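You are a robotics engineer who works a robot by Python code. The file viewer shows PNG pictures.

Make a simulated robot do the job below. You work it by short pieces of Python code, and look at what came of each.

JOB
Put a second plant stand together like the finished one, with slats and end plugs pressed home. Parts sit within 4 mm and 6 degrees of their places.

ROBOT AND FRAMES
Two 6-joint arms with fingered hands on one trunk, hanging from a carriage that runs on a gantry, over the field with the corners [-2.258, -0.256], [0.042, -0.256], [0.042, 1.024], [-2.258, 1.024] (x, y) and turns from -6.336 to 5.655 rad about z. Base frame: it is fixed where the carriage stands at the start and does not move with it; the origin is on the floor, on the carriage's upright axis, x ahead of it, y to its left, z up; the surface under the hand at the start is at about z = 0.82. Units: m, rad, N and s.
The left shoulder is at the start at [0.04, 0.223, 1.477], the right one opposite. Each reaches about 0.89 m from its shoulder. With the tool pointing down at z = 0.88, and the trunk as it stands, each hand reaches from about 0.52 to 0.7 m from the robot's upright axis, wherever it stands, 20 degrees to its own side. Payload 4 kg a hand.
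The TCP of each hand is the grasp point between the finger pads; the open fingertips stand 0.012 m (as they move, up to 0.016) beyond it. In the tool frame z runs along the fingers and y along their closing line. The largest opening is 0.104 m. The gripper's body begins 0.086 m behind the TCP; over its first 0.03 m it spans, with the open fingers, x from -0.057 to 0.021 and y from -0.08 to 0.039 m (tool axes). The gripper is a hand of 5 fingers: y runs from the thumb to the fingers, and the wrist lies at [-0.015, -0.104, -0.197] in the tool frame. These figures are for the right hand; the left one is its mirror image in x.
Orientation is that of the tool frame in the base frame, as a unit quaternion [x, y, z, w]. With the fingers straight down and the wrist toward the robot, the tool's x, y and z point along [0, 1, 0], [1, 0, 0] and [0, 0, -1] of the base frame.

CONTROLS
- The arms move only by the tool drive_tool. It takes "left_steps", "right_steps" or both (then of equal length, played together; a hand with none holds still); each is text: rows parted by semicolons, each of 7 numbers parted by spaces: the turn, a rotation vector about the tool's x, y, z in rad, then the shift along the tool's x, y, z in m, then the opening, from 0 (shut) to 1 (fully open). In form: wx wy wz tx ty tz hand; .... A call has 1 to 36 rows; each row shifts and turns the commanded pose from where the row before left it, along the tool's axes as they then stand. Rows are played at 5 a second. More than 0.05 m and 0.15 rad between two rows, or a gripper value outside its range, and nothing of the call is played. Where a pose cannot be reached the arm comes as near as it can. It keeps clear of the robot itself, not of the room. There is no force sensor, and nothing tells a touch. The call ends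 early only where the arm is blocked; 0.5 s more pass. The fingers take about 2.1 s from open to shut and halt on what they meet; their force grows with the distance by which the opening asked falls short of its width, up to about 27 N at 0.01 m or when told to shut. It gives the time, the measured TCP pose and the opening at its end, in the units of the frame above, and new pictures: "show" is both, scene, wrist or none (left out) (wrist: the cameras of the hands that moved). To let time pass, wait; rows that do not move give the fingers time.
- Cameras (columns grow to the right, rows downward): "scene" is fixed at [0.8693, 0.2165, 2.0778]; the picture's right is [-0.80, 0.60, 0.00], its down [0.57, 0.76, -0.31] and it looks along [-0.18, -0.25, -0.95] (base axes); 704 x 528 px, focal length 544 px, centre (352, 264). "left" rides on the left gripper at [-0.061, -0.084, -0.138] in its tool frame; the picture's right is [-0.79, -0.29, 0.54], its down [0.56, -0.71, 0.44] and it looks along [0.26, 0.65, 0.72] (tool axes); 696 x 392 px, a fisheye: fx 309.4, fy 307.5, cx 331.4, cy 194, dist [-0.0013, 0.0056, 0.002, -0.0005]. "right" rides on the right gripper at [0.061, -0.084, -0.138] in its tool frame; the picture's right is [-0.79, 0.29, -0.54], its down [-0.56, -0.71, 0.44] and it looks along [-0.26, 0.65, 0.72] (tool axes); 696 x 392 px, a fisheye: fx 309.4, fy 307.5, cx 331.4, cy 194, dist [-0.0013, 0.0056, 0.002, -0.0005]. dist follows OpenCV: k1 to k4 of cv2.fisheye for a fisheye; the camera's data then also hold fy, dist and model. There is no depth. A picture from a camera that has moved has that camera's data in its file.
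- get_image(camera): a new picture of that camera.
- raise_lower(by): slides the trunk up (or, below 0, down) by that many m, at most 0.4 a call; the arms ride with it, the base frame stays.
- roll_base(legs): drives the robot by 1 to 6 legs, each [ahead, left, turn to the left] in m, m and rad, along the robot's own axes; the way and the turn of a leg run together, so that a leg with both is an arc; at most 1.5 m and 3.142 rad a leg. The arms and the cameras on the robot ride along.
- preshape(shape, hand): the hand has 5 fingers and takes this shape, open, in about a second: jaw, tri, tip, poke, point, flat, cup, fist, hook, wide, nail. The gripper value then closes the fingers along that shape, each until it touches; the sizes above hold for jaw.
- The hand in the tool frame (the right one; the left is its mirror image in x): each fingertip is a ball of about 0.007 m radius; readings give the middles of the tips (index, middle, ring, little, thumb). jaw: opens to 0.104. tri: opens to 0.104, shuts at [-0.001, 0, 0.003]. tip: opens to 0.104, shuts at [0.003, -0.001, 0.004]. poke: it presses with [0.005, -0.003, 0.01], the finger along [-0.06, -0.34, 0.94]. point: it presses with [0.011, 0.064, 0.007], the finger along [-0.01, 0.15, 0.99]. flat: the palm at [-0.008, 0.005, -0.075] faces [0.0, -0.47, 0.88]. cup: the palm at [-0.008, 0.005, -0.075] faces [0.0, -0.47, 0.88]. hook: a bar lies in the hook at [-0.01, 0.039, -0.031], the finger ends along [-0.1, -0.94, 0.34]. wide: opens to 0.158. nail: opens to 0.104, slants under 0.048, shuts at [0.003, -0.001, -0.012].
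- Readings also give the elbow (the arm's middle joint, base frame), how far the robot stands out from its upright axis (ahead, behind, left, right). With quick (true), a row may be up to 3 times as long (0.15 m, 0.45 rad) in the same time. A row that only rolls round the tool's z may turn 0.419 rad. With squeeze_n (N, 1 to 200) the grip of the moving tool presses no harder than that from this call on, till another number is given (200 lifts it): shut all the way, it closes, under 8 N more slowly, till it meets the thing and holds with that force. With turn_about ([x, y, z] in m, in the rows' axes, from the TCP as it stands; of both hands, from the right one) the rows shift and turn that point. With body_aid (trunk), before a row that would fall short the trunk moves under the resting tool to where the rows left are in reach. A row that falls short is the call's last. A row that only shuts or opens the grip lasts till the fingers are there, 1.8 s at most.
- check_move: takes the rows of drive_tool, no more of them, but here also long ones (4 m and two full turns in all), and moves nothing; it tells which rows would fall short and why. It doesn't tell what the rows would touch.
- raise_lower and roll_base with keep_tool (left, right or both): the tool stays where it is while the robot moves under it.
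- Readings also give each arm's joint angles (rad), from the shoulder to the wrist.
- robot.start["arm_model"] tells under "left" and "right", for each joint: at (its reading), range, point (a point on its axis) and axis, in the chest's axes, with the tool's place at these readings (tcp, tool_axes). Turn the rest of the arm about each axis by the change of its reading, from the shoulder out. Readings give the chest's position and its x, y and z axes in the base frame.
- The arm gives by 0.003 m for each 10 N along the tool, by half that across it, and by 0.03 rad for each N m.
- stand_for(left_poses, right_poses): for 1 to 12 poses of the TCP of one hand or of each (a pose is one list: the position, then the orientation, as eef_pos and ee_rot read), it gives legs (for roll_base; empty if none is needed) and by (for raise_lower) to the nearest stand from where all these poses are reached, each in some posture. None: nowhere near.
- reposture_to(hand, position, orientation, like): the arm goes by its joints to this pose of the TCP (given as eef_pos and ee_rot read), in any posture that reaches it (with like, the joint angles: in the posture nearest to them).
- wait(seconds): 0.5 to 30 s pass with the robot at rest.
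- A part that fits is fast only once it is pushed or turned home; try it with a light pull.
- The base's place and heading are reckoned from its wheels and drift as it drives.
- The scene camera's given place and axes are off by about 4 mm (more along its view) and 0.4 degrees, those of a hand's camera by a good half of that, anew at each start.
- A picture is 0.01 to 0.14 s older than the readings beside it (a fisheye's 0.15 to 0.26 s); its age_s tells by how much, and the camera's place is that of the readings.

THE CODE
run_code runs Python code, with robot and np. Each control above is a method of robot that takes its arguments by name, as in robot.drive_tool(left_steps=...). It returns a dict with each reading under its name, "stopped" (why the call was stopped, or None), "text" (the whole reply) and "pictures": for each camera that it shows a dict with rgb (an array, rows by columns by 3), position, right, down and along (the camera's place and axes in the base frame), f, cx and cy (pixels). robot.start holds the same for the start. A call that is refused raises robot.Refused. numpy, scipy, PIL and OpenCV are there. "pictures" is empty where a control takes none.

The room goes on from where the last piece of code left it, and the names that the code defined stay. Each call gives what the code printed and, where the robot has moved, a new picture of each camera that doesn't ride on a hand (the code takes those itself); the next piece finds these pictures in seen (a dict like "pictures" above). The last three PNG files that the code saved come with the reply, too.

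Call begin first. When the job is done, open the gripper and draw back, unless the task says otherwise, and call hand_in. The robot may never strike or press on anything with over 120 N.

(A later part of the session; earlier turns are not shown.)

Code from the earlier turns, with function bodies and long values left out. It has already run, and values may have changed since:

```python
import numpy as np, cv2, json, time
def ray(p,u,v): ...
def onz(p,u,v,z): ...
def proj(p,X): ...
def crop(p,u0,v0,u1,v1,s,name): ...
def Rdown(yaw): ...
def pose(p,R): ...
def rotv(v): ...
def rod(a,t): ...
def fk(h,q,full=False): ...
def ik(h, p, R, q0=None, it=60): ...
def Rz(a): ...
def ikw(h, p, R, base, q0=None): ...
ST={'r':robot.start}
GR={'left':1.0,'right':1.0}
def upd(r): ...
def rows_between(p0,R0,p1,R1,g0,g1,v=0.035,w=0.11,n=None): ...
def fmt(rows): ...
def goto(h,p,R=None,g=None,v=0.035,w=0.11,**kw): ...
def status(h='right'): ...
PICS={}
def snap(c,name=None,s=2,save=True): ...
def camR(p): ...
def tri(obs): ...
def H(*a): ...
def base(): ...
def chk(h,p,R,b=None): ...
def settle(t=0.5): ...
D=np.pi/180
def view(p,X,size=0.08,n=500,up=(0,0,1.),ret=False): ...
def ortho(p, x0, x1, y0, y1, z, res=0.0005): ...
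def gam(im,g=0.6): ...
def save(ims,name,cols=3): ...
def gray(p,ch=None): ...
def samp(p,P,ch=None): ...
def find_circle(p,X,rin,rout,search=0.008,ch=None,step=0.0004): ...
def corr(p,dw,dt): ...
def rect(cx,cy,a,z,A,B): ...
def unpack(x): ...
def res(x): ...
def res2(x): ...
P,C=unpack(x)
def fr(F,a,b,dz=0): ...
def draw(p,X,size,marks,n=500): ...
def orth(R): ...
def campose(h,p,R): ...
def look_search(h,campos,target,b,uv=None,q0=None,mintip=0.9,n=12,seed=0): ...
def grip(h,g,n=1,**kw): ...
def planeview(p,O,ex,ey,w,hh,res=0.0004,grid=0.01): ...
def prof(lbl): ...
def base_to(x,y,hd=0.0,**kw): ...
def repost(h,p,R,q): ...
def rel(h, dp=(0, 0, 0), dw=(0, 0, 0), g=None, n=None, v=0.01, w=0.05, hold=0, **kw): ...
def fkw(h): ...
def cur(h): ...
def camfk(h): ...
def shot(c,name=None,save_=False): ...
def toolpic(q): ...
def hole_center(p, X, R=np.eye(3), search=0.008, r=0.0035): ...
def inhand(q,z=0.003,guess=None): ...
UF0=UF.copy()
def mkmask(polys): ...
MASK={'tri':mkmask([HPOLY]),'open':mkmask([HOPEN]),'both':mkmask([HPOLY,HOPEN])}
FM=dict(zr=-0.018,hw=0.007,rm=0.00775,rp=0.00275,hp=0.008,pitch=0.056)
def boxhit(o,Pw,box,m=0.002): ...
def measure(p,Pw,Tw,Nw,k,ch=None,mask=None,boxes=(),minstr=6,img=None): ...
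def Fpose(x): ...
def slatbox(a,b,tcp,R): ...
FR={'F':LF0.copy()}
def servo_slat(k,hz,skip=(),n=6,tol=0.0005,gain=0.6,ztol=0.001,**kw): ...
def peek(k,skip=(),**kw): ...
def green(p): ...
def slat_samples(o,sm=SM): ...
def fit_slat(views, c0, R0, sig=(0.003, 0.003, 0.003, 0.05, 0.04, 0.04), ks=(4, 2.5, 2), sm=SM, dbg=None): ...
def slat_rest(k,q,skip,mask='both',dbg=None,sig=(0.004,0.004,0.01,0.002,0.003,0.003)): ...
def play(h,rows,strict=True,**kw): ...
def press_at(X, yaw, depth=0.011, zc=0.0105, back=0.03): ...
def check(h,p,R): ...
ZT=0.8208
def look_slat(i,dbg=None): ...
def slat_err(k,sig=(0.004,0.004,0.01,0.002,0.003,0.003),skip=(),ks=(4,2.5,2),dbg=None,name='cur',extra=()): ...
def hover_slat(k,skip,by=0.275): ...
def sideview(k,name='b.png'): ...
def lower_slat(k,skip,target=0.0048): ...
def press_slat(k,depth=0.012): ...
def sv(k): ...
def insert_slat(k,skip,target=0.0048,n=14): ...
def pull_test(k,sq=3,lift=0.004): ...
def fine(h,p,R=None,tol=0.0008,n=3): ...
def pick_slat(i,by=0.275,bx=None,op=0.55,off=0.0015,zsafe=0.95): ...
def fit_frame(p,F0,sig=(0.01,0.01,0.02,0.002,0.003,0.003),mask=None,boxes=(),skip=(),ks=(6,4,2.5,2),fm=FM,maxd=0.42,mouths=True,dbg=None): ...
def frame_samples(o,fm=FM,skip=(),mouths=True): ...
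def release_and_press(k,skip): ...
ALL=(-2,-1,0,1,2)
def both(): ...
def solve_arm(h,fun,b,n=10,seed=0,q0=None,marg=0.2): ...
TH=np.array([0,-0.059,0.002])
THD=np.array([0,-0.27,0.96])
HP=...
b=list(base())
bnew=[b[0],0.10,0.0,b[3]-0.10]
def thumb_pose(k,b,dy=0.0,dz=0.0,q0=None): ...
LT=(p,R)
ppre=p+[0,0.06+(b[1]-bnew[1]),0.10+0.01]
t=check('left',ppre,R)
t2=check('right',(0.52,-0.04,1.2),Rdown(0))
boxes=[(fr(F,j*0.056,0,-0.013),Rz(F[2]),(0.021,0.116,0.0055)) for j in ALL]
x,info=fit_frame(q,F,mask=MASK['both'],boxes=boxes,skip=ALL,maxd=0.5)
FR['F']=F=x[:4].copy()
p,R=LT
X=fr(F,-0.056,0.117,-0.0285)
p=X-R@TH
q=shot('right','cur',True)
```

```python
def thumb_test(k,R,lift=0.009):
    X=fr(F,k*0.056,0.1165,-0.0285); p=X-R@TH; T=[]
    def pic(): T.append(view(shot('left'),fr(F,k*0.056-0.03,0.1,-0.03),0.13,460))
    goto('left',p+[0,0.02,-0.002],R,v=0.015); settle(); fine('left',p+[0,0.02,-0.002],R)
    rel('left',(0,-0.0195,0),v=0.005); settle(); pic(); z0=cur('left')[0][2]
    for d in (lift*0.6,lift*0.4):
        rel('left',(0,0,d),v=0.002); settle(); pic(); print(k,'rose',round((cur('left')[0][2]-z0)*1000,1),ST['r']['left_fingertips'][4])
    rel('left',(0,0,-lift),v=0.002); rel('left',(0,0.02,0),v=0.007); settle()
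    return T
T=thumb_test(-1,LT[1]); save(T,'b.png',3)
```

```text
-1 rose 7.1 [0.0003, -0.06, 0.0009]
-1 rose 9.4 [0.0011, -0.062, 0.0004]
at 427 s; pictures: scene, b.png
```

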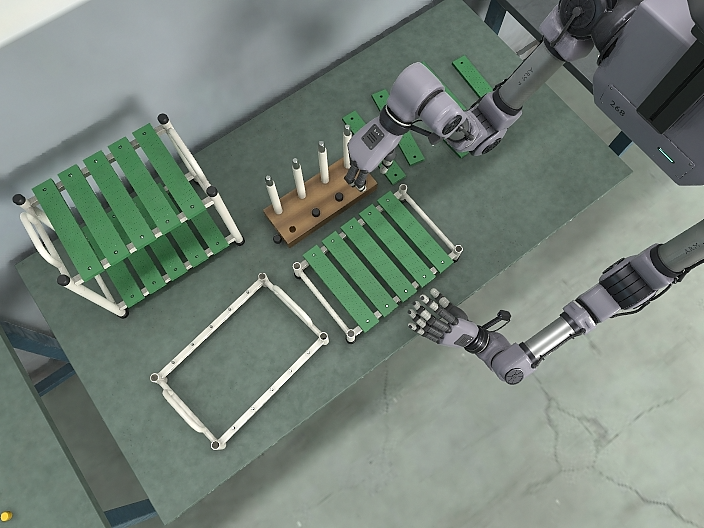

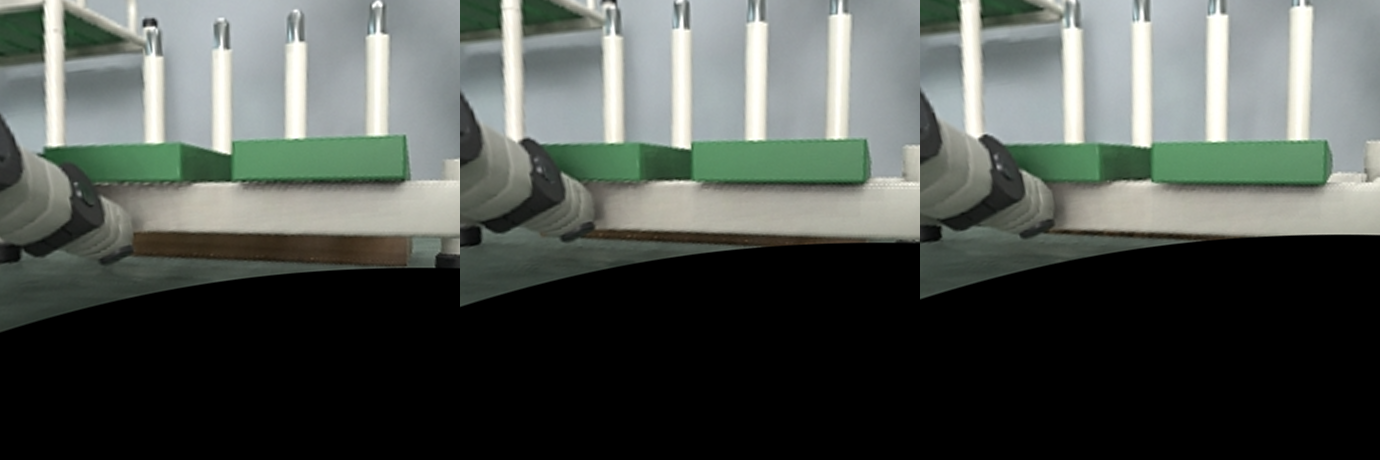

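```python
rel('left',(0,0.08,0.06),v=0.02)
Ru=Rz(UF0[2])
T=[planeview(C[n],fr(UF0,-0.16,0,0.0),-Ru[:,1],[0,0,-1],0.24,0.14,0.00035,0.01) for n in ('v2','v3','v1')]
T.append(planeview(C['v6'],fr(UF0,0.16,0,0.0),-Ru[:,1],[0,0,-1],0.24,0.14,0.00035,0.01))
save(T,'a.png',2)
ql=PICS['hl1']
T=[planeview(PICS['cl'],(0.59,-0.313,0.95),[-1,0,0],[0,0,-1],0.3,0.26,0.00043,0.01),planeview(C['v7'],(0.70,-0.313,0.95),[-1,0,0],[0,0,-1],0.3,0.26,0.00043,0.01)]
save(T,'b.png',2)
```

```text
at 428 s; pictures: scene, a.png, b.png
```

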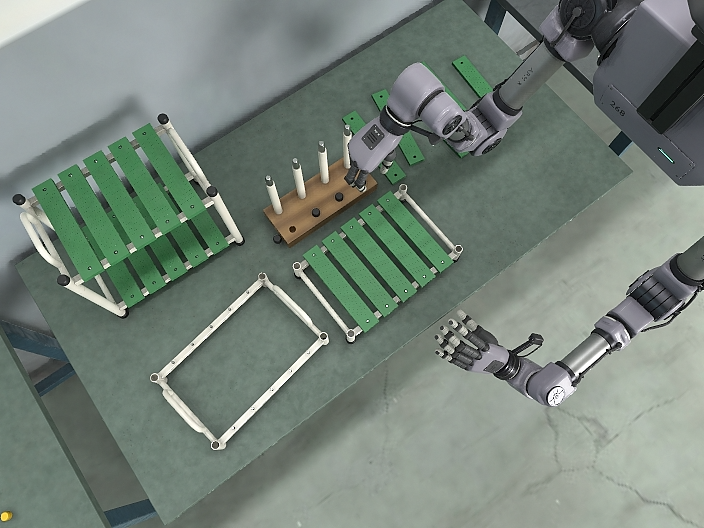

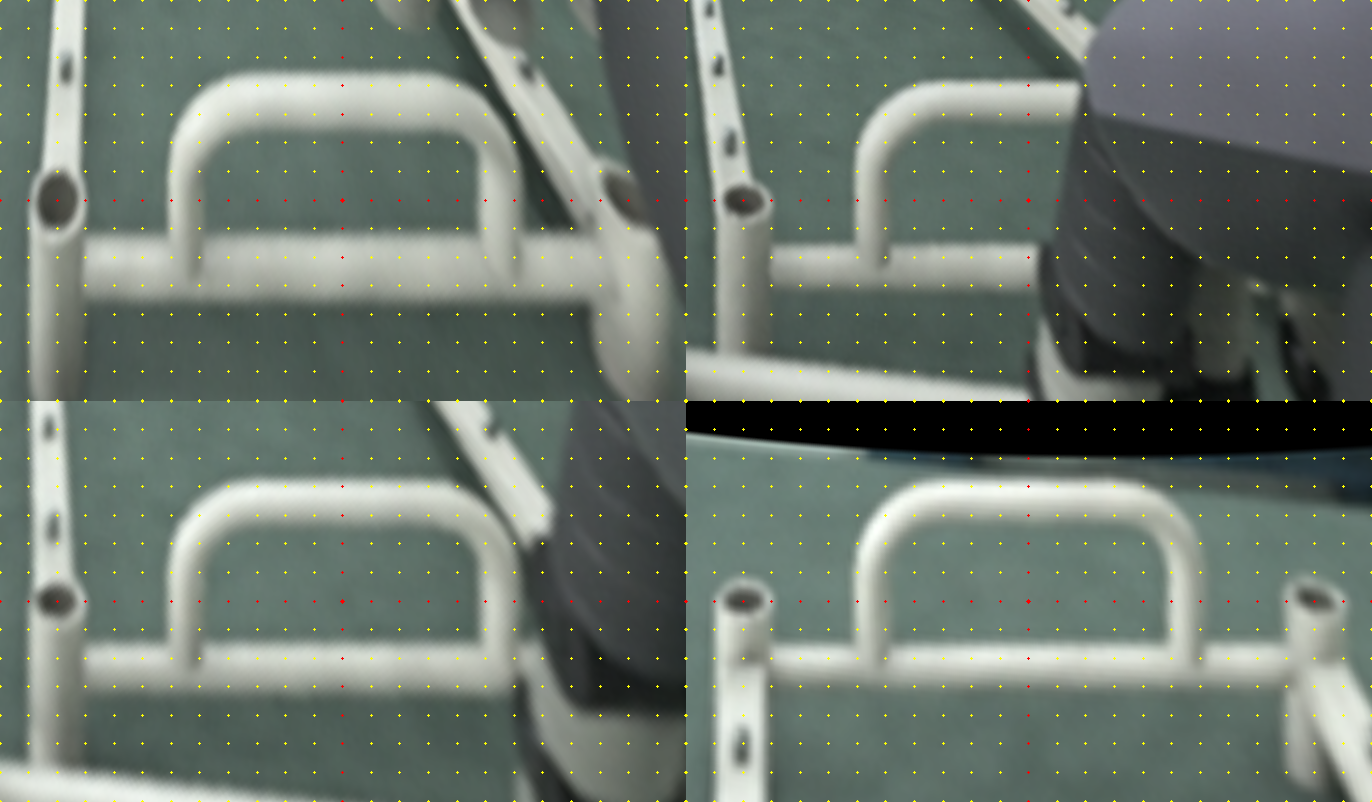

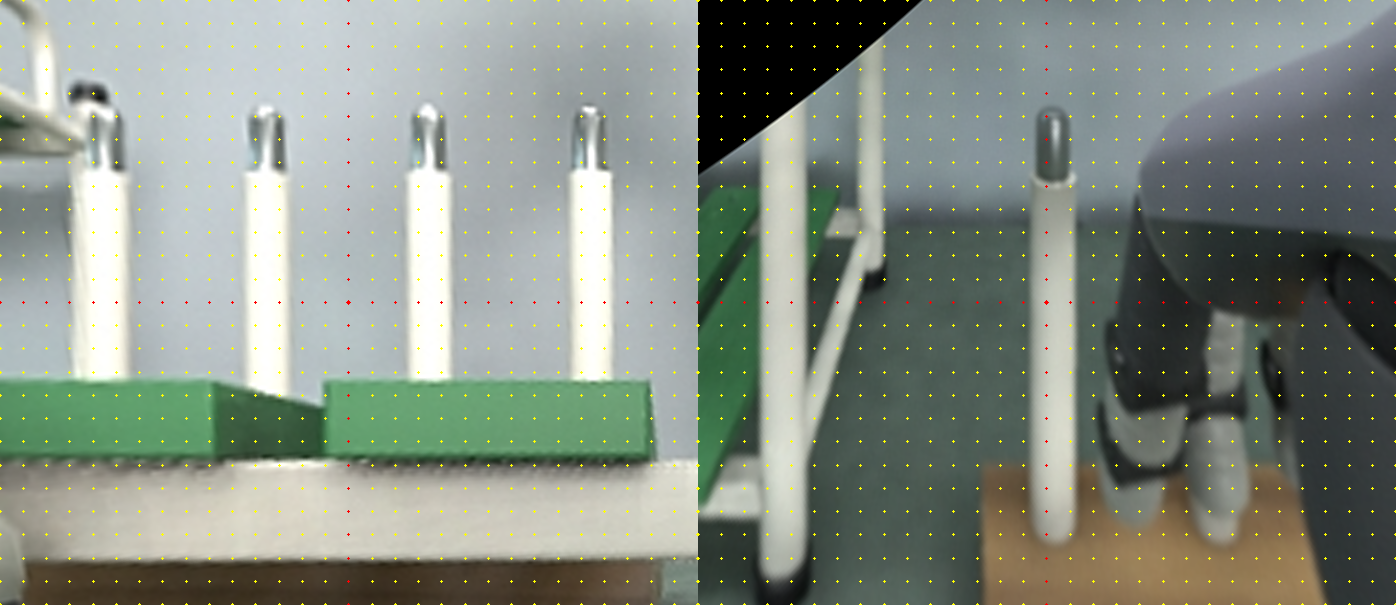

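```python
def Rt(yaw,tau=0.0,roll=0.0): return Rz(yaw)@rod(np.array([0,1.,0]),-tau)@rod(np.array([1.,0,0]),roll)@Rdown(0)
ZB=-0.014
def tcp_for_bar(B,R): return np.array(B)-R[:,2]*ZB
Hn=fr(UF0,-0.16,0,0.035); print(Hn)
def show(h,p,R,b,q0=None):
    q,err,marg,sv,pts=ikw(h,p,R,b,q0); print('  p',np.round(p,3),'err %.3f marg %.2f sv %.3f'%(err,marg,sv),np.round(q,2),'elbow',np.round(pts[2],2)); return q
for b in [(0.04,0.08,30*D,1.45),(0.04,0.06,40*D,1.48),(0.04,0.02,45*D,1.48)]:
    print(b); q=None
    for s in np.linspace(0,1,5):
        B=Hn+s*np.array([0.035,0.006,0.35]); R=Rt(UF0[2],(20-5*s)*D); q=show('right',tcp_for_bar(B,R),R,b,q)
print('lay down')
for b in [(-0.45,0.27,0,1.48),(-0.5,0.15,30*D,1.48)]:
    q=None; print(b)
    for phi in (73,60,45,30,15,0):
        f=phi*D; B=np.array([0.30-0.32*np.cos(f)+0.093*np.sin(f),-0.025,ZT+0.32*np.sin(f)+0.093*np.cos(f)]); R=Rt(0,10*D); q=show('right',tcp_for_bar(B,R),R,b,q)
print('two-hand rails')
for cz,z,x in ((1.40,0.86,0.52),(1.45,0.86,0.52),(1.45,1.0,0.52),(1.45,1.13,0.54),(1.55,1.13,0.54),(1.55,1.085,0.54),(1.6,1.085,0.54)):
    for yw in (90,-90):
        print(cz,yw,end=''); show('right',np.array([x,-0.1,z]),Rt(yw*D),(0,0,0,cz),[0.2,0.2,0,1.6,0.5*np.sign(yw),-1.3,-1.0*np.sign(yw)])
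```

```text
[ 0.8072 -0.0925  0.9142]
(0.04, 0.08, 0.5235987755982988, 1.45)
  p [ 0.812 -0.092  0.901] err 0.000 marg 0.79 sv 0.037 [ 0.27  0.39  0.    0.94  0.02 -0.28  0.43] elbow [ 0.35 -0.15  1.15]
  p [ 0.82  -0.09   0.988] err 0.000 marg 0.88 sv 0.077 [ 0.22  0.48  0.    1.28  0.13 -0.6   0.41] elbow [ 0.35 -0.18  1.16]
  p [ 0.829 -0.089  1.076] err 0.000 marg 0.97 sv 0.103 [ 0.26  0.57  0.    1.49  0.22 -0.86  0.41] elbow [ 0.37 -0.2   1.18]
  p [ 0.837 -0.087  1.163] err 0.000 marg 0.91 sv 0.105 [ 0.38  0.65  0.    1.6   0.32 -1.1   0.39] elbow [ 0.4  -0.21  1.21]
  p [ 0.846 -0.086  1.251] err 0.000 marg 0.68 sv 0.093 [ 0.57  0.68  0.    1.63  0.38 -1.33  0.34] elbow [ 0.44 -0.2   1.24]
(0.04, 0.06, 0.6981317007977318, 1.48)
  p [ 0.812 -0.092  0.901] err 0.001 marg 0.72 sv 0.000 [ 0.11  0.54  0.    0.75 -0.9  -0.06  1.59] elbow [ 0.38 -0.18  1.19]
  p [ 0.82  -0.09   0.988] err 0.000 marg 1.03 sv 0.060 [-0.01  0.63  0.    1.27 -0.02 -0.48  0.83] elbow [ 0.37 -0.22  1.2 ]
  p [ 0.829 -0.089  1.076] err 0.000 marg 0.98 sv 0.081 [-0.05  0.81  0.    1.53  0.16 -0.71  0.83] elbow [ 0.39 -0.26  1.24]
  p [ 0.837 -0.087  1.163] err 0.000 marg 0.82 sv 0.058 [-0.06  1.02  0.    1.69  0.35 -0.88  0.89] elbow [ 0.42 -0.3   1.3 ]
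  p [ 0.846 -0.086  1.251] err 0.000 marg 0.74 sv 0.026 [-0.01  1.24  0.    1.77  0.56 -0.99  0.92] elbow [ 0.45 -0.32  1.37]
(0.04, 0.02, 0.7853981633974483, 1.48)
  p [ 0.812 -0.092  0.901] err 0.000 marg 0.79 sv 0.010 [ 0.03  0.55  0.    0.83 -0.89 -0.15  1.68] elbow [ 0.38 -0.21  1.19]
  p [ 0.82  -0.09   0.988] err 0.000 marg 1.06 sv 0.061 [-0.09  0.67  0.    1.31 -0.14 -0.51  1.05] elbow [ 0.38 -0.26  1.21]
  p [ 0.829 -0.089  1.076] err 0.000 marg 0.94 sv 0.075 [-0.16  0.88  0.    1.57  0.08 -0.73  1.05] elbow [ 0.41 -0.3   1.26]
  p [ 0.837 -0.087  1.163] err 0.000 marg 0.78 sv 0.031 [-0.26  1.19  0.    1.74  0.28 -0.83  1.21] elbow [ 0.45 -0.34  1.35]
  p [ 0.846 -0.086  1.251] err 0.035 marg 0.69 sv 0.017 [-0.09  1.29  0.    1.83  0.56 -1.02  1.05] elbow [ 0.47 -0.33  1.38]
lay down
(-0.45, 0.27, 0, 1.48)
  p [ 0.298 -0.025  1.14 ] err 0.000 marg 0.45 sv 0.103 [ 0.8   0.05  0.    1.06  0.05 -1.03 -0.03] elbow [-0.14  0.03  1.26]
  p [ 0.223 -0.025  1.131] err 0.000 marg 0.46 sv 0.126 [ 0.55  0.06  0.    1.47  0.06 -1.19 -0.01] elbow [-0.21  0.03  1.2 ]
  p [ 0.142 -0.025  1.099] err 0.000 marg 0.48 sv 0.118 [ 0.29  0.08  0.    1.76  0.07 -1.23  0.02] elbow [-0.28  0.02  1.16]
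  p [ 0.072 -0.025  1.048] err 0.000 marg 0.49 sv 0.112 [ 0.04  0.09  0.    1.9   0.07 -1.12  0.03] elbow [-0.37  0.02  1.14]
  p [ 0.017 -0.025  0.98 ] err 0.000 marg 0.49 sv 0.111 [-0.15  0.09  0.    1.88  0.06 -0.91  0.03] elbow [-0.43  0.02  1.14]
  p [-0.018 -0.025  0.9  ] err 0.000 marg 0.47 sv 0.092 [-0.23  0.07  0.    1.69  0.06 -0.64  0.01] elbow [-0.46  0.02  1.14]
(-0.5, 0.15, 0.5235987755982988, 1.48)
  p [ 0.298 -0.025  1.14 ] err 0.000 marg 0.86 sv 0.114 [ 0.42  0.55  0.    1.45  0.16 -1.15  0.48] elbow [-0.14 -0.1   1.22]
  p [ 0.223 -0.025  1.131] err 0.000 marg 0.74 sv 0.098 [ 0.16  0.61  0.    1.77  0.15 -1.22  0.65] elbow [-0.19 -0.16  1.21]
  p [ 0.142 -0.025  1.099] err 0.000 marg 0.52 sv 0.080 [-0.13  0.62  0.    2.    0.05 -1.2   0.82] elbow [-0.26 -0.2   1.2 ]
  p [ 0.072 -0.025  1.048] err 0.000 marg 0.45 sv 0.085 [-0.34  0.5   0.    2.06 -0.13 -1.09  0.88] elbow [-0.33 -0.2   1.19]
  p [ 0.017 -0.025  0.98 ] err 0.000 marg 0.54 sv 0.096 [-0.47  0.33  0.    1.97 -0.32 -0.88  0.9 ] elbow [-0.4  -0.18  1.18]
  p [-0.018 -0.025  0.9  ] err 0.000 marg 0.61 sv 0.065 [-0.49  0.21  0.    1.72 -0.53 -0.62  1.03] elbow [-0.43 -0.15  1.17]
two-hand rails
1.4 90  p [ 0.52 -0.1   0.86] err 0.000 marg 0.26 sv 0.095 [ 0.47 -0.14  0.    1.15  0.52 -1.58 -1.5 ] elbow [ 0.22 -0.18  1.11]
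1.4 -90  p [ 0.52 -0.1   0.86] err 0.050 marg 0.00 sv 0.068 [ 0.5  -0.4   0.    0.69 -1.02 -1.54  2.05] elbow [ 0.22 -0.09  1.14]
1.45 90  p [ 0.52 -0.1   0.86] err 0.000 marg 0.28 sv 0.069 [ 0.52 -0.12  0.    0.9   0.55 -1.41 -1.6 ] elbow [ 0.24 -0.18  1.17]
1.45 -90  p [ 0.52 -0.1   0.86] err 0.017 marg 0.00 sv 0.029 [ 0.63 -0.4   0.    0.3  -0.97 -1.38  2.27] elbow [ 0.25 -0.09  1.21]
1.45 90  p [ 0.52 -0.1   1.  ] err 0.000 marg 0.18 sv 0.122 [ 0.47 -0.16  0.    1.44  0.52 -1.82 -1.35] elbow [ 0.22 -0.17  1.16]
1.45 -90  p [ 0.52 -0.1   1.  ] err 0.099 marg 0.00 sv 0.097 [ 0.45 -0.4   0.    1.04 -1.12 -1.72  1.8 ] elbow [ 0.2  -0.09  1.18]
1.45 90  p [ 0.54 -0.1   1.13] err 0.026 marg 0.00 sv 0.117 [ 0.64 -0.17  0.    1.59  0.59 -2.01 -1.14] elbow [ 0.27 -0.16  1.2 ]
1.45 -90  p [ 0.54 -0.1   1.13] err 0.125 marg 0.00 sv 0.107 [ 0.61 -0.4   0.    1.2  -1.19 -1.93  1.56] elbow [ 0.25 -0.09  1.21]
1.55 90  p [ 0.54 -0.1   1.13] err 0.000 marg 0.15 sv 0.119 [ 0.54 -0.16  0.    1.41  0.53 -1.86 -1.31] elbow [ 0.24 -0.17  1.27]
1.55 -90  p [ 0.54 -0.1   1.13] err 0.095 marg 0.00 sv 0.095 [ 0.53 -0.4   0.    1.01 -1.09 -1.77  1.77] elbow [ 0.23 -0.09  1.29]
1.55 90  p [ 0.54  -0.1    1.085] err 0.000 marg 0.25 sv 0.108 [ 0.53 -0.15  0.    1.29  0.52 -1.75 -1.38] elbow [ 0.24 -0.17  1.27]
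1.55 -90  p [ 0.54  -0.1    1.085] err 0.075 marg 0.00 sv 0.084 [ 0.53 -0.4   0.    0.88 -1.05 -1.68  1.88] elbow [ 0.23 -0.09  1.29]
1.6 90  p [ 0.54  -0.1    1.085] err 0.000 marg 0.27 sv 0.092 [ 0.53 -0.14  0.    1.13  0.53 -1.61 -1.47] elbow [ 0.24 -0.18  1.32]
1.6 -90  p [ 0.54  -0.1    1.085] err 0.049 marg 0.00 sv 0.066 [ 0.56 -0.4   0.    0.67 -1.   -1.58  2.02] elbow [ 0.24 -0.09  1.35]
at 428 s; pictures: none, as the robot has not moved
```

```python
upd(robot.raise_lower(by=0.15)); status()
bt=(0.04,0.10,25*D,base()[3])
c,qq,p,R=look_search('left',np.array((0.45,0.55,1.1)),np.array((0.85,-0.08,1.0)),bt,uv=(470,180),mintip=1.0); print(c,qq,p,campose('left',p,R)['position'])
b=base(); pc=Rz(b[2])@Rz(-bt[2])@(p-[bt[0],bt[1],0])+[b[0],b[1],0]; Rc=Rz(b[2]-bt[2])@R
t=check('left',pc,Rc); print(pc,t)
if 'every row' in t: goto('left',pc,Rc)
else: repost('left',pc,Rc,qq)
upd(robot.preshape(shape='jaw',hand='right')); GR['right']=1.0
base_to(0.04,0.10,25*D); settle(); status(); status('left')
R=Rt(UF0[2],10*D); p=tcp_for_bar(Hn,R)
t=check('right',p+[-0.02,0,0.11],R); print(t)
goto('right',p+[-0.02,0,0.11],R,g=0.45); settle(); status()
q=shot('right','cur',True); shot('left','cl',True)
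```

```text
t 430.6 right [ 0.5237 -0.1801  1.1968] z [ 0.006   0.0057 -1.    ] y [ 1.     -0.0021  0.006 ] open 0.0453 q [0.374, 0.096, 0.0, 2.246, 0.103, -1.965, 0.072] base [0.0379, 0.1049, 0.005] chest [0.0405, 0.1058, 1.4467]
0.06994076259043626 [ 0.5171  0.1269  0.      0.952   1.3779 -1.4316  0.3899] [0.4976 0.414  1.0049] [0.4499 0.5499 1.1002]
[0.5878 0.1975 1.0049] every row is in reach
t 437.8 right [0.5975 0.0422 1.1968] z [ 0.0021  0.0071 -1.    ] y [0.9103 0.414  0.0049] open 0.0946 q [0.375, 0.096, 0.0, 2.246, 0.103, -1.967, 0.072] base [0.0389, 0.098, 0.428] chest [0.0393, 0.1013, 1.4465]
t 437.8 left [0.4982 0.4133 1.0059] z [ 0.0448 -0.999   0.0017] y [ 0.855   0.0375 -0.5173] open 0.1035 q [0.515, 0.129, 0.0, 0.96, 1.377, -1.435, 0.398] base [0.0389, 0.098, 0.428] chest [0.0393, 0.1013, 1.4465]
every row is in reach
t 440.7 right [ 0.7875 -0.0929  1.0099] z [ 0.1702  0.0295 -0.985 ] y [0.9716 0.1615 0.1727] open 0.0468 q [0.302, 0.442, 0.0, 1.396, 0.251, -0.911, 0.239] base [0.0389, 0.098, 0.428] chest [0.0392, 0.1013, 1.4465]
at 441 s; pictures: scene, cur.png, cl.png
```

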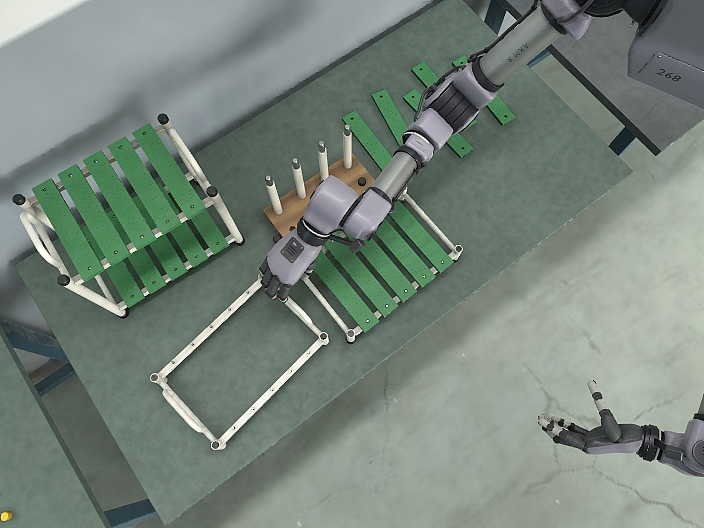

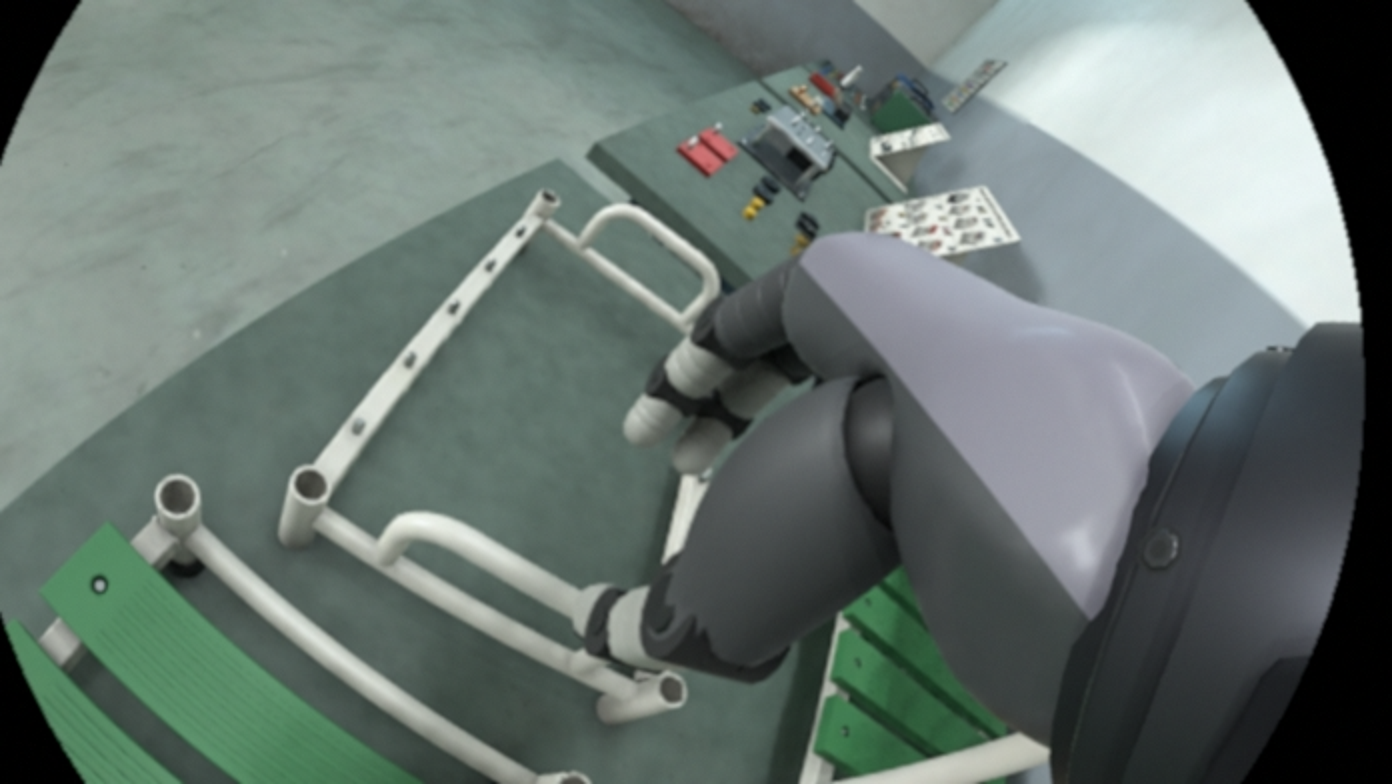

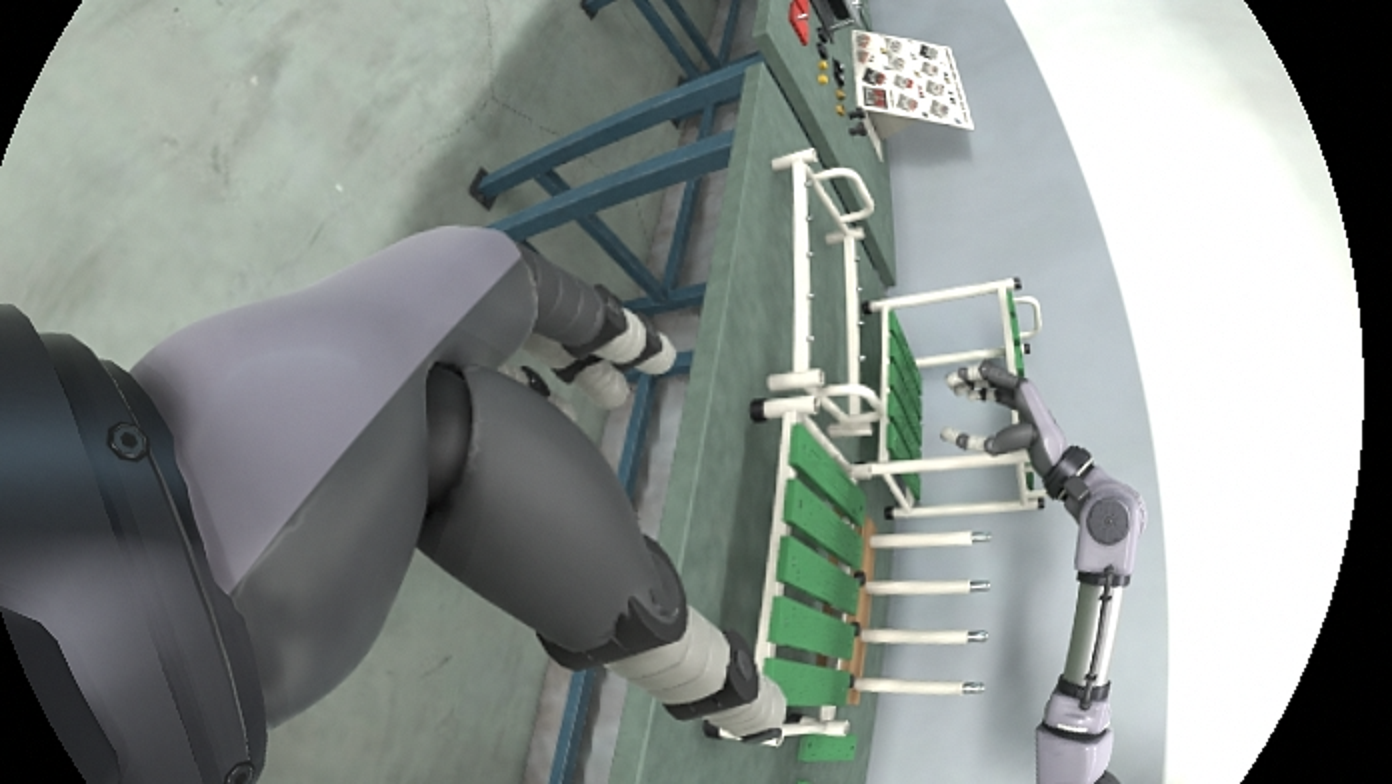

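```python
FMU=dict(FM,zr=-0.016,zc=-0.023,handles=True)
for zr in (-0.014,-0.016,-0.018):
    x,info=fit_frame(q,UF0,mask=MASK['both'],fm=dict(FMU,zr=zr,zc=zr-0.007),ks=(8,5,3,2)); print(zr,x-np.r_[UF0,0,0],info['n'],info['med'],info['mad'])
x,info=fit_frame(q,UF0,mask=MASK['both'],fm=FMU,ks=(8,5,3,2)); UF=x[:4].copy()
Hn=fr(UF,-0.16,0,0.035)
upd(robot.preshape(shape='tri',hand='right')); GR['right']=1.0
R=Rt(UF[2],10*D); p=tcp_for_bar(Hn,R)+0.002*R[:,0]
goto('right',p-0.06*R[:,2],R,g=0.38); settle(); fine('right',p-0.05*R[:,2],R)
goto('right',p,R,v=0.01); settle(); fine('right',p,R); status()
a=shot('right')['rgb']
grip('right',0.0,squeeze_n=25); settle(1.0); print(ST['r']['right_opening'],ST['r']['right_fingertips'])
q=shot('right','cur'); ql=shot('left','cl')
save([a,q['rgb']],'a.png'); save([view(ql,Hn,0.2,600),view(q,Hn,0.12,600)],'b.png')
```

```text
-0.014 [-0.0001 -0.0014 -0.0013 -0.0007 -0.0011  0.0007] [16, 40, 33, 0, 3] [0.01, 0.05, 0.07, None, -1.0] 0.13
-0.016 [-0.0009 -0.0016 -0.0002  0.0019  0.0014 -0.0015] [16, 40, 33, 0, 3] [0.12, 0.09, 0.11, None, -0.3] 0.12
-0.018 [-0.0016 -0.0018  0.0008  0.0044  0.0036 -0.0035] [16, 41, 33, 0, 3] [0.16, 0.12, 0.21, None, 0.24] 0.16
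goto off by [0.0022 0.0006 0.0032] 0.006429383369820698
t 446.7 right [ 0.8087 -0.0924  0.9022] z [ 0.1678  0.0246 -0.9855] y [0.9728 0.1574 0.1695] open 0.0396 q [0.457, 0.342, 0.0, 0.864, 0.246, -0.541, 0.087] base [0.0389, 0.098, 0.428] chest [0.0393, 0.1013, 1.4465]
0.0003 [[0.0054, 0.0039, 0.0038], [-0.01, -0.0019, 0.0022], [-0.0269, -0.0056, -0.0644], [-0.0435, -0.0083, -0.0706], [-0.0002, -0.0055, 0.0022]]
at 450 s; pictures: scene, a.png, b.png
```

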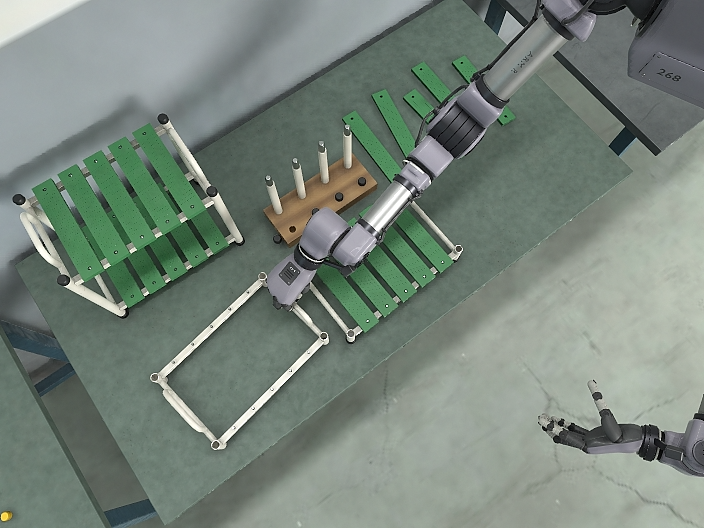

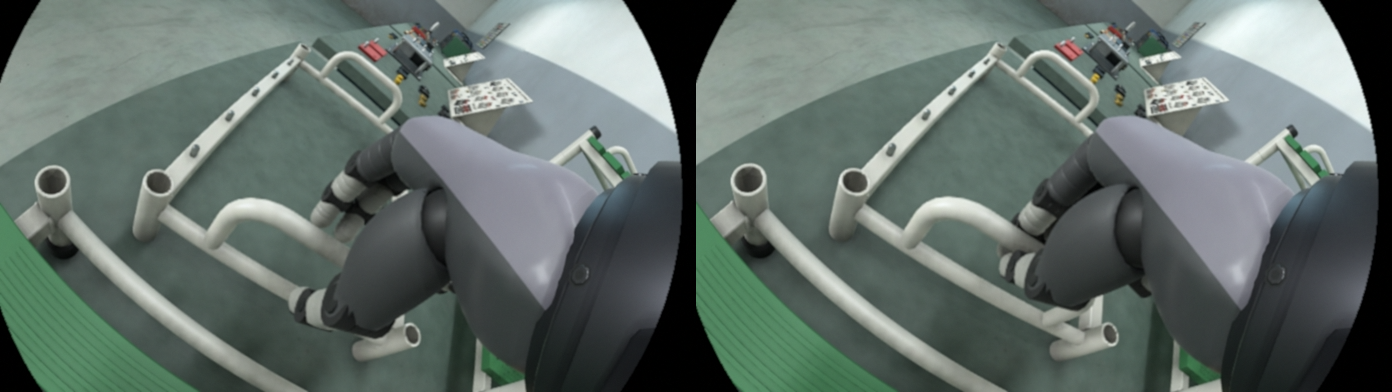

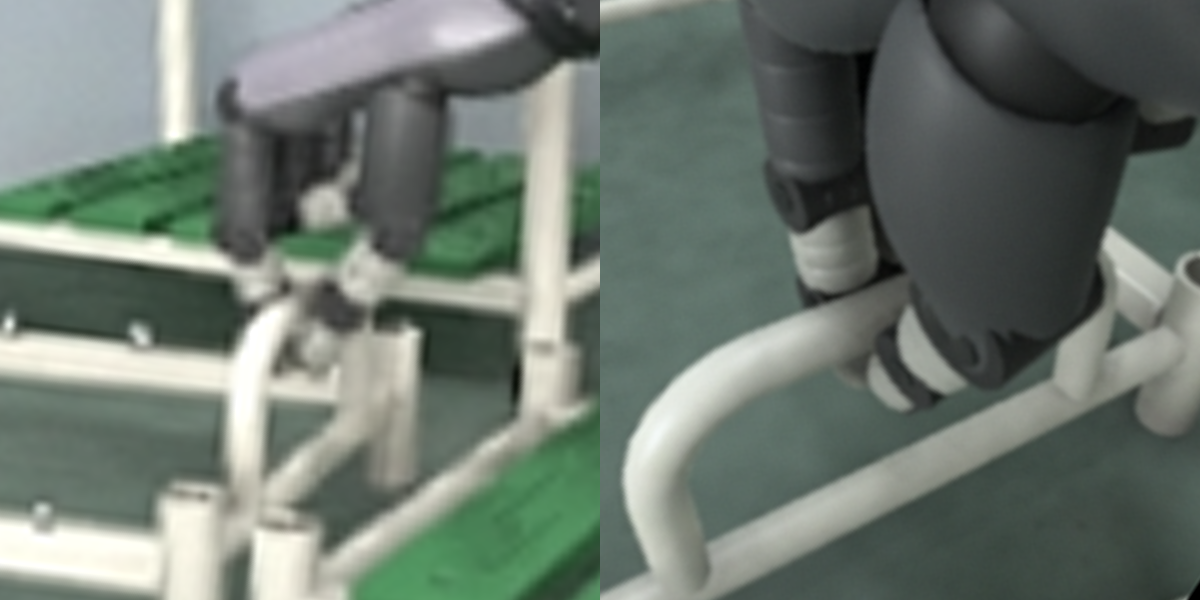

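```python
FMU=dict(FM,zr=-0.015,zc=-0.022,handles=True)
rel('right',(0.008,0.001,0.02),v=0.005); settle(); print(ST['r']['right_opening'],ST['r']['right_fingertips'])
rel('right',(0.014,0.002,0.05),v=0.01); settle(); print(ST['r']['right_opening'],ST['r']['right_fingertips']); status()
q=shot('right','cur'); ql=shot('left','cl')
save([view(ql,Hn+[0.1,0,0.03],0.5,700),cv2.resize(q['rgb'],None,fx=1.2,fy=1.2)],'b.png')
```

```text
0.0003 [[0.0054, 0.0039, 0.0038], [-0.0102, -0.0028, 0.0017], [-0.0274, -0.0044, -0.0664], [-0.0429, -0.0068, -0.0711], [-0.0002, -0.0055, 0.0022]]
0.0003 [[0.0054, 0.0039, 0.0038], [-0.0102, -0.0028, 0.0017], [-0.0274, -0.0044, -0.0664], [-0.0429, -0.0068, -0.0711], [-0.0002, -0.0055, 0.0022]]
t 453.8 right [ 0.8299 -0.0911  0.9713] z [ 0.1732  0.0271 -0.9845] y [0.9715 0.1593 0.1753] open 0.0003 q [0.478, 0.386, 0.0, 1.038, 0.257, -0.73, 0.113] base [0.0389, 0.098, 0.428] chest [0.039, 0.1014, 1.4465]
at 454 s; pictures: scene, b.png
```

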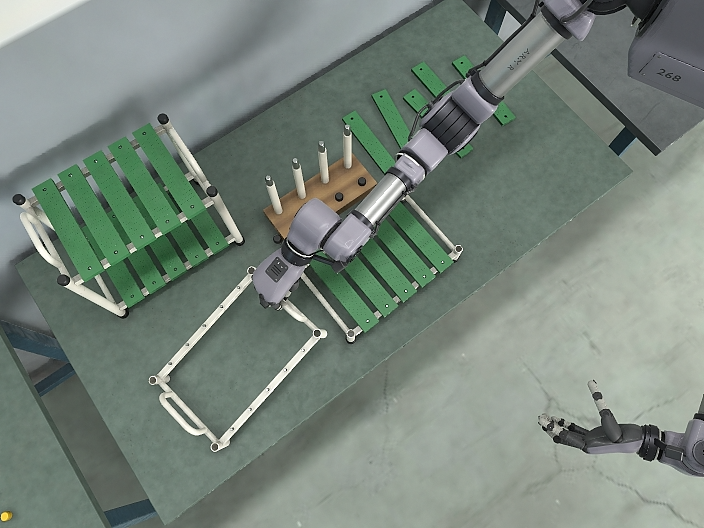

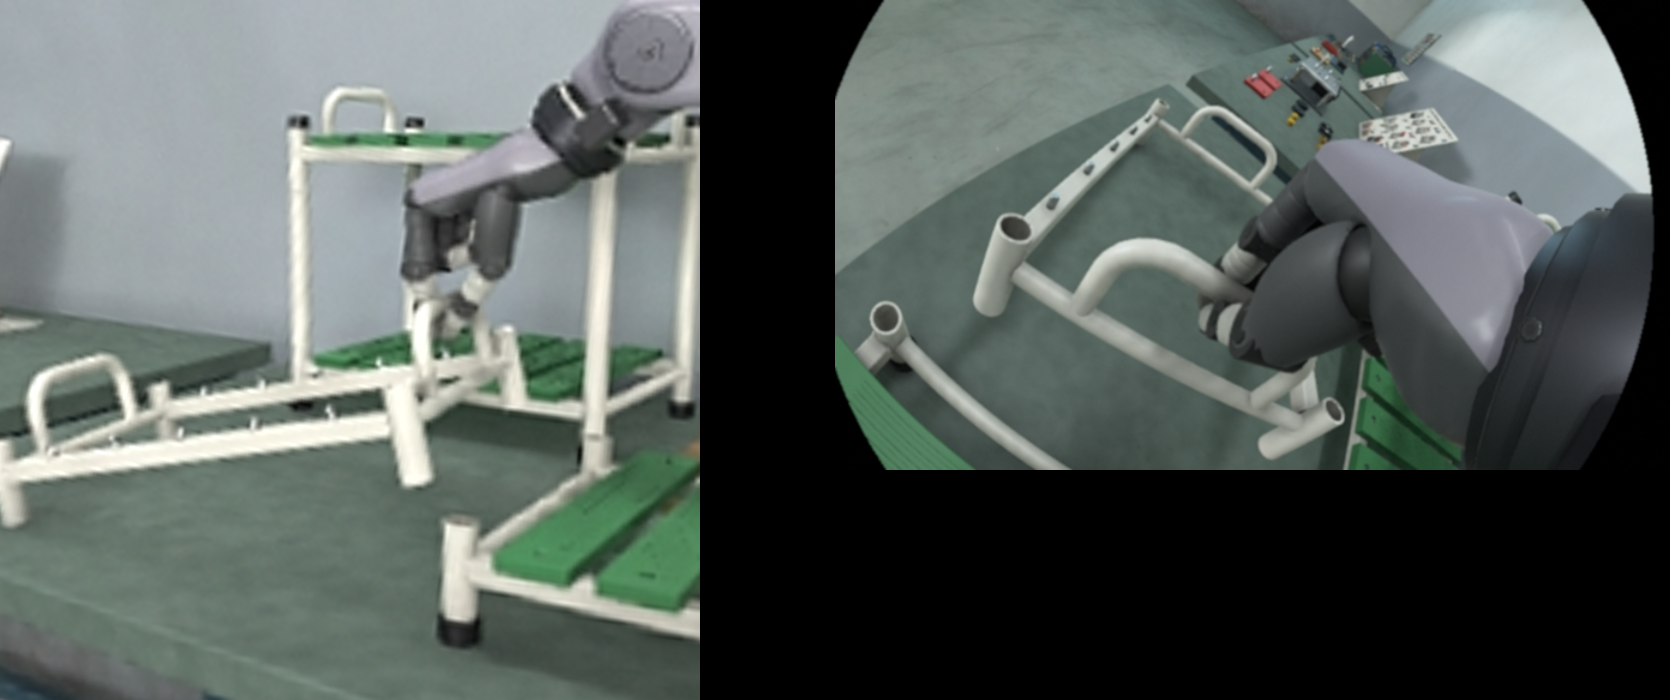

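```python
rel('right',(0.02,0.003,0.08),v=0.008); settle(); T=[view(shot('left'),Hn+[0.1,0,0.1],0.55,560)]
rel('right',(0.005,0.0,0.06),v=0.005); settle(); T.append(view(shot('left'),Hn+[0.1,0,0.1],0.55,560))
print(ST['r']['right_opening'],ST['r']['right_fingertips']); status()
q=shot('right','cur'); T.append(q['rgb']); save(T,'b.png',3)
```

```text
0.0003 [[0.0055, 0.003, 0.0041], [-0.0104, -0.0041, 0.0014], [-0.0274, -0.0044, -0.0664], [-0.0429, -0.0068, -0.0711], [-0.0001, -0.0047, 0.0013]]
t 460.5 right [ 0.8546 -0.0886  1.1117] z [ 0.1733  0.026  -0.9845] y [0.9715 0.1596 0.1753] open 0.0003 q [0.602, 0.459, 0.0, 1.267, 0.288, -1.08, 0.136] base [0.0389, 0.098, 0.428] chest [0.0389, 0.1014, 1.4465]
at 460 s; pictures: scene
```

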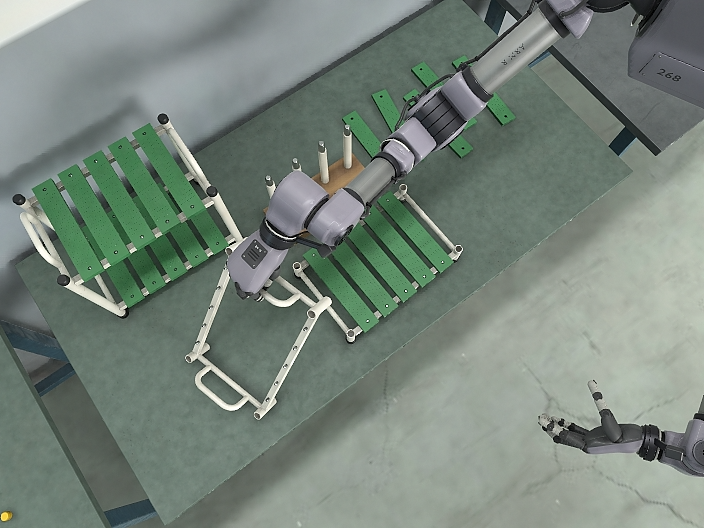

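View /workdir/runs/start0/b.png

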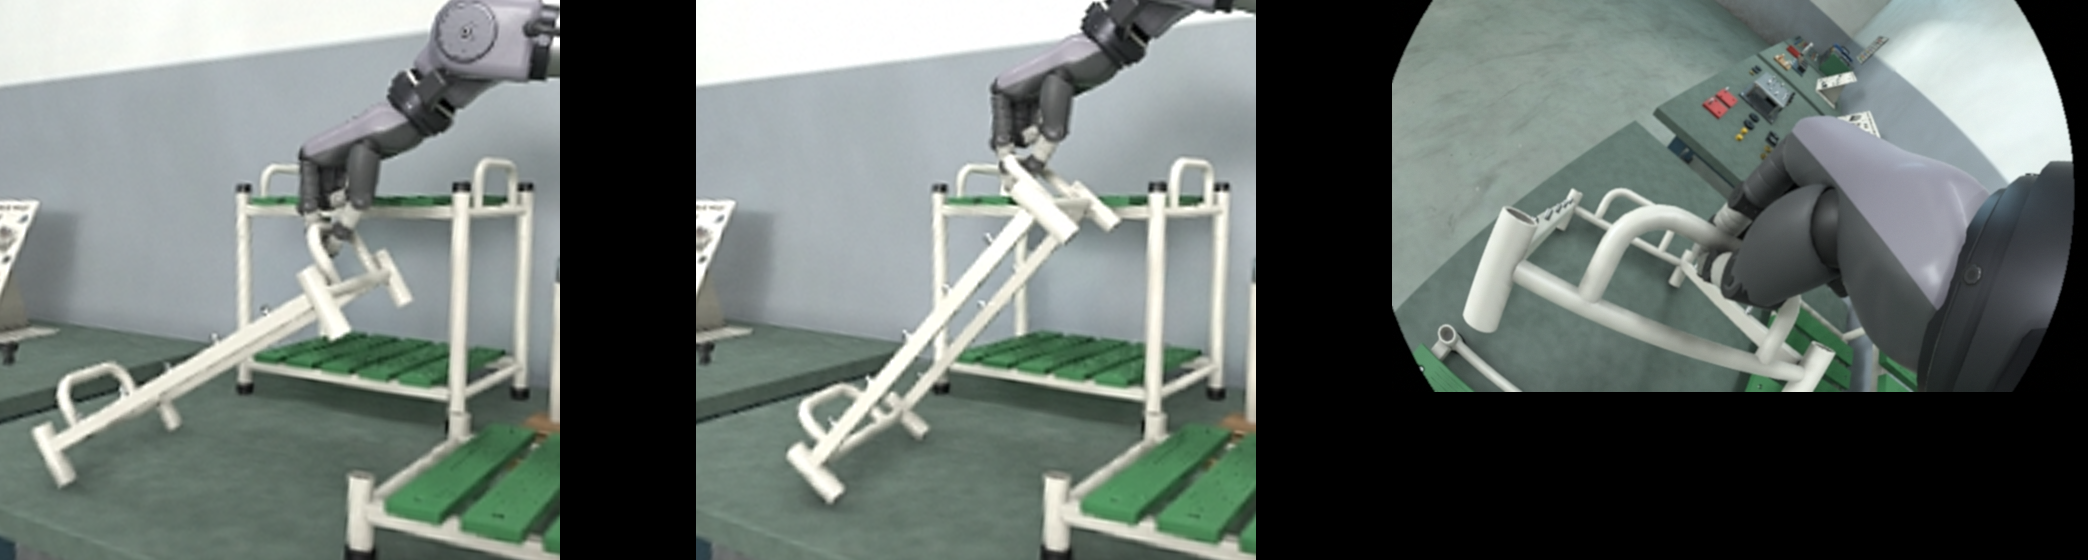

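```python
rel('right',(0.0,0.0,0.05),v=0.0014); settle(1.0); T=[view(shot('left'),Hn+[0.08,0,0.13],0.6,560)]
print(ST['r']['right_opening'],ST['r']['right_fingertips'])
rel('right',(0.0,0.0,0.10),v=0.008); settle(1.0); T.append(view(shot('left'),Hn+[0.08,0,0.17],0.6,560))
print(ST['r']['right_opening'],ST['r']['right_fingertips']); status()
q=shot('right','cur'); save(T,'b.png',3); save(q['rgb'],'a.png')
```

```text
0.0003 [[0.0063, 0.0031, 0.0039], [-0.0104, -0.0041, 0.0014], [-0.0274, -0.0044, -0.0664], [-0.0429, -0.0068, -0.0711], [-0.0002, -0.0037, 0.0013]]
0.0003 [[0.0063, 0.0031, 0.0039], [-0.01, -0.0052, 0.0011], [-0.0274, -0.0044, -0.0664], [-0.0429, -0.0068, -0.0711], [-0.0002, -0.0037, 0.0013]]
t 473.5 right [ 0.853  -0.087   1.2627] z [ 0.1732  0.0265 -0.9845] y [0.9712 0.1613 0.1752] open 0.0003 q [0.813, 0.506, 0.0, 1.412, 0.314, -1.428, 0.131] base [0.0389, 0.098, 0.428] chest [0.0388, 0.102, 1.4472]
at 473 s; pictures: scene, b.png, a.png
```

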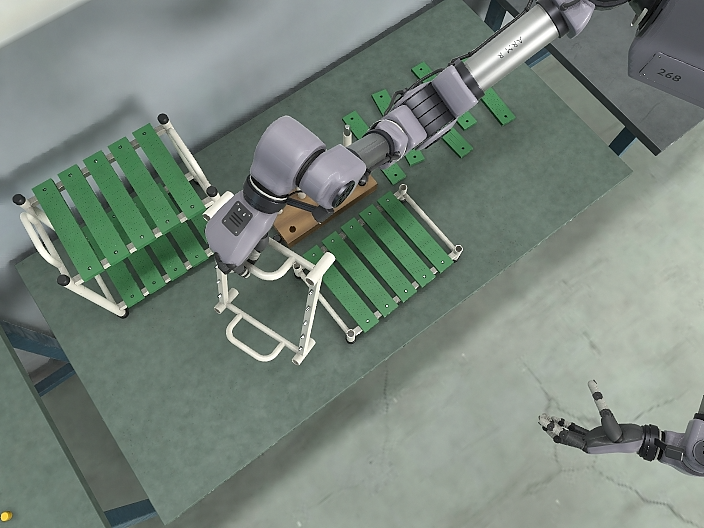

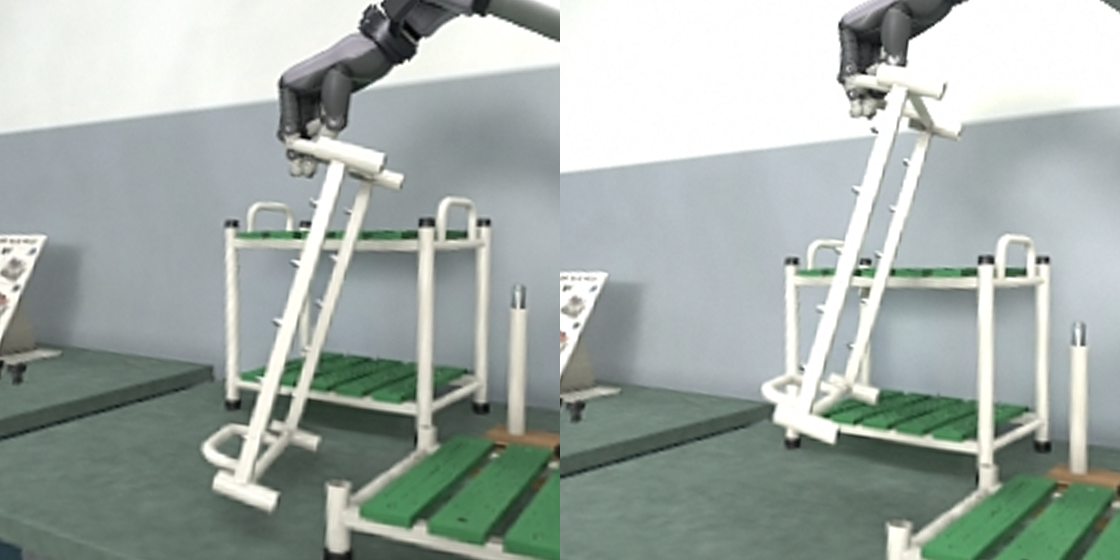

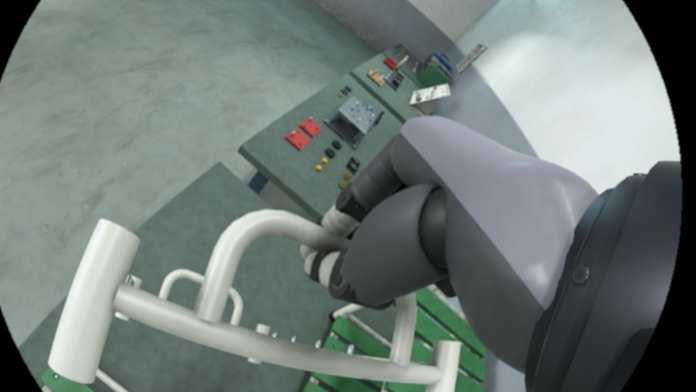

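```python
p,R=cur('right')
goto('right',p+[-0.01,0,0.015],Rt(0,10*D),v=0.004,w=0.02); settle(1.0)
b=base(); base_to(b[0]-0.545,b[1]+0.06,b[2]); settle(2.0); status(); print(ST['r']['right_opening'],ST['r']['right_fingertips'])
ql=shot('left','cl'); save([view(ql,(0.3,-0.025,1.05),0.7,700)],'b.png')
```

```text
t 482.1 right [ 0.2929 -0.0345  1.2792] z [ 0.1717 -0.0015 -0.9851] y [ 0.9852 -0.0043  0.1718] open 0.0003 q [0.827, 0.456, 0.0, 1.456, 0.143, -1.511, 0.272] base [-0.509, 0.1541, 0.429] chest [-0.511, 0.155, 1.4471]
0.0003 [[0.0059, 0.0045, 0.005], [-0.0106, -0.0047, 0.0007], [-0.0274, -0.0044, -0.0664], [-0.0429, -0.0068, -0.0711], [0.0004, -0.0028, 0.0009]]
at 482 s; pictures: scene, b.png
```

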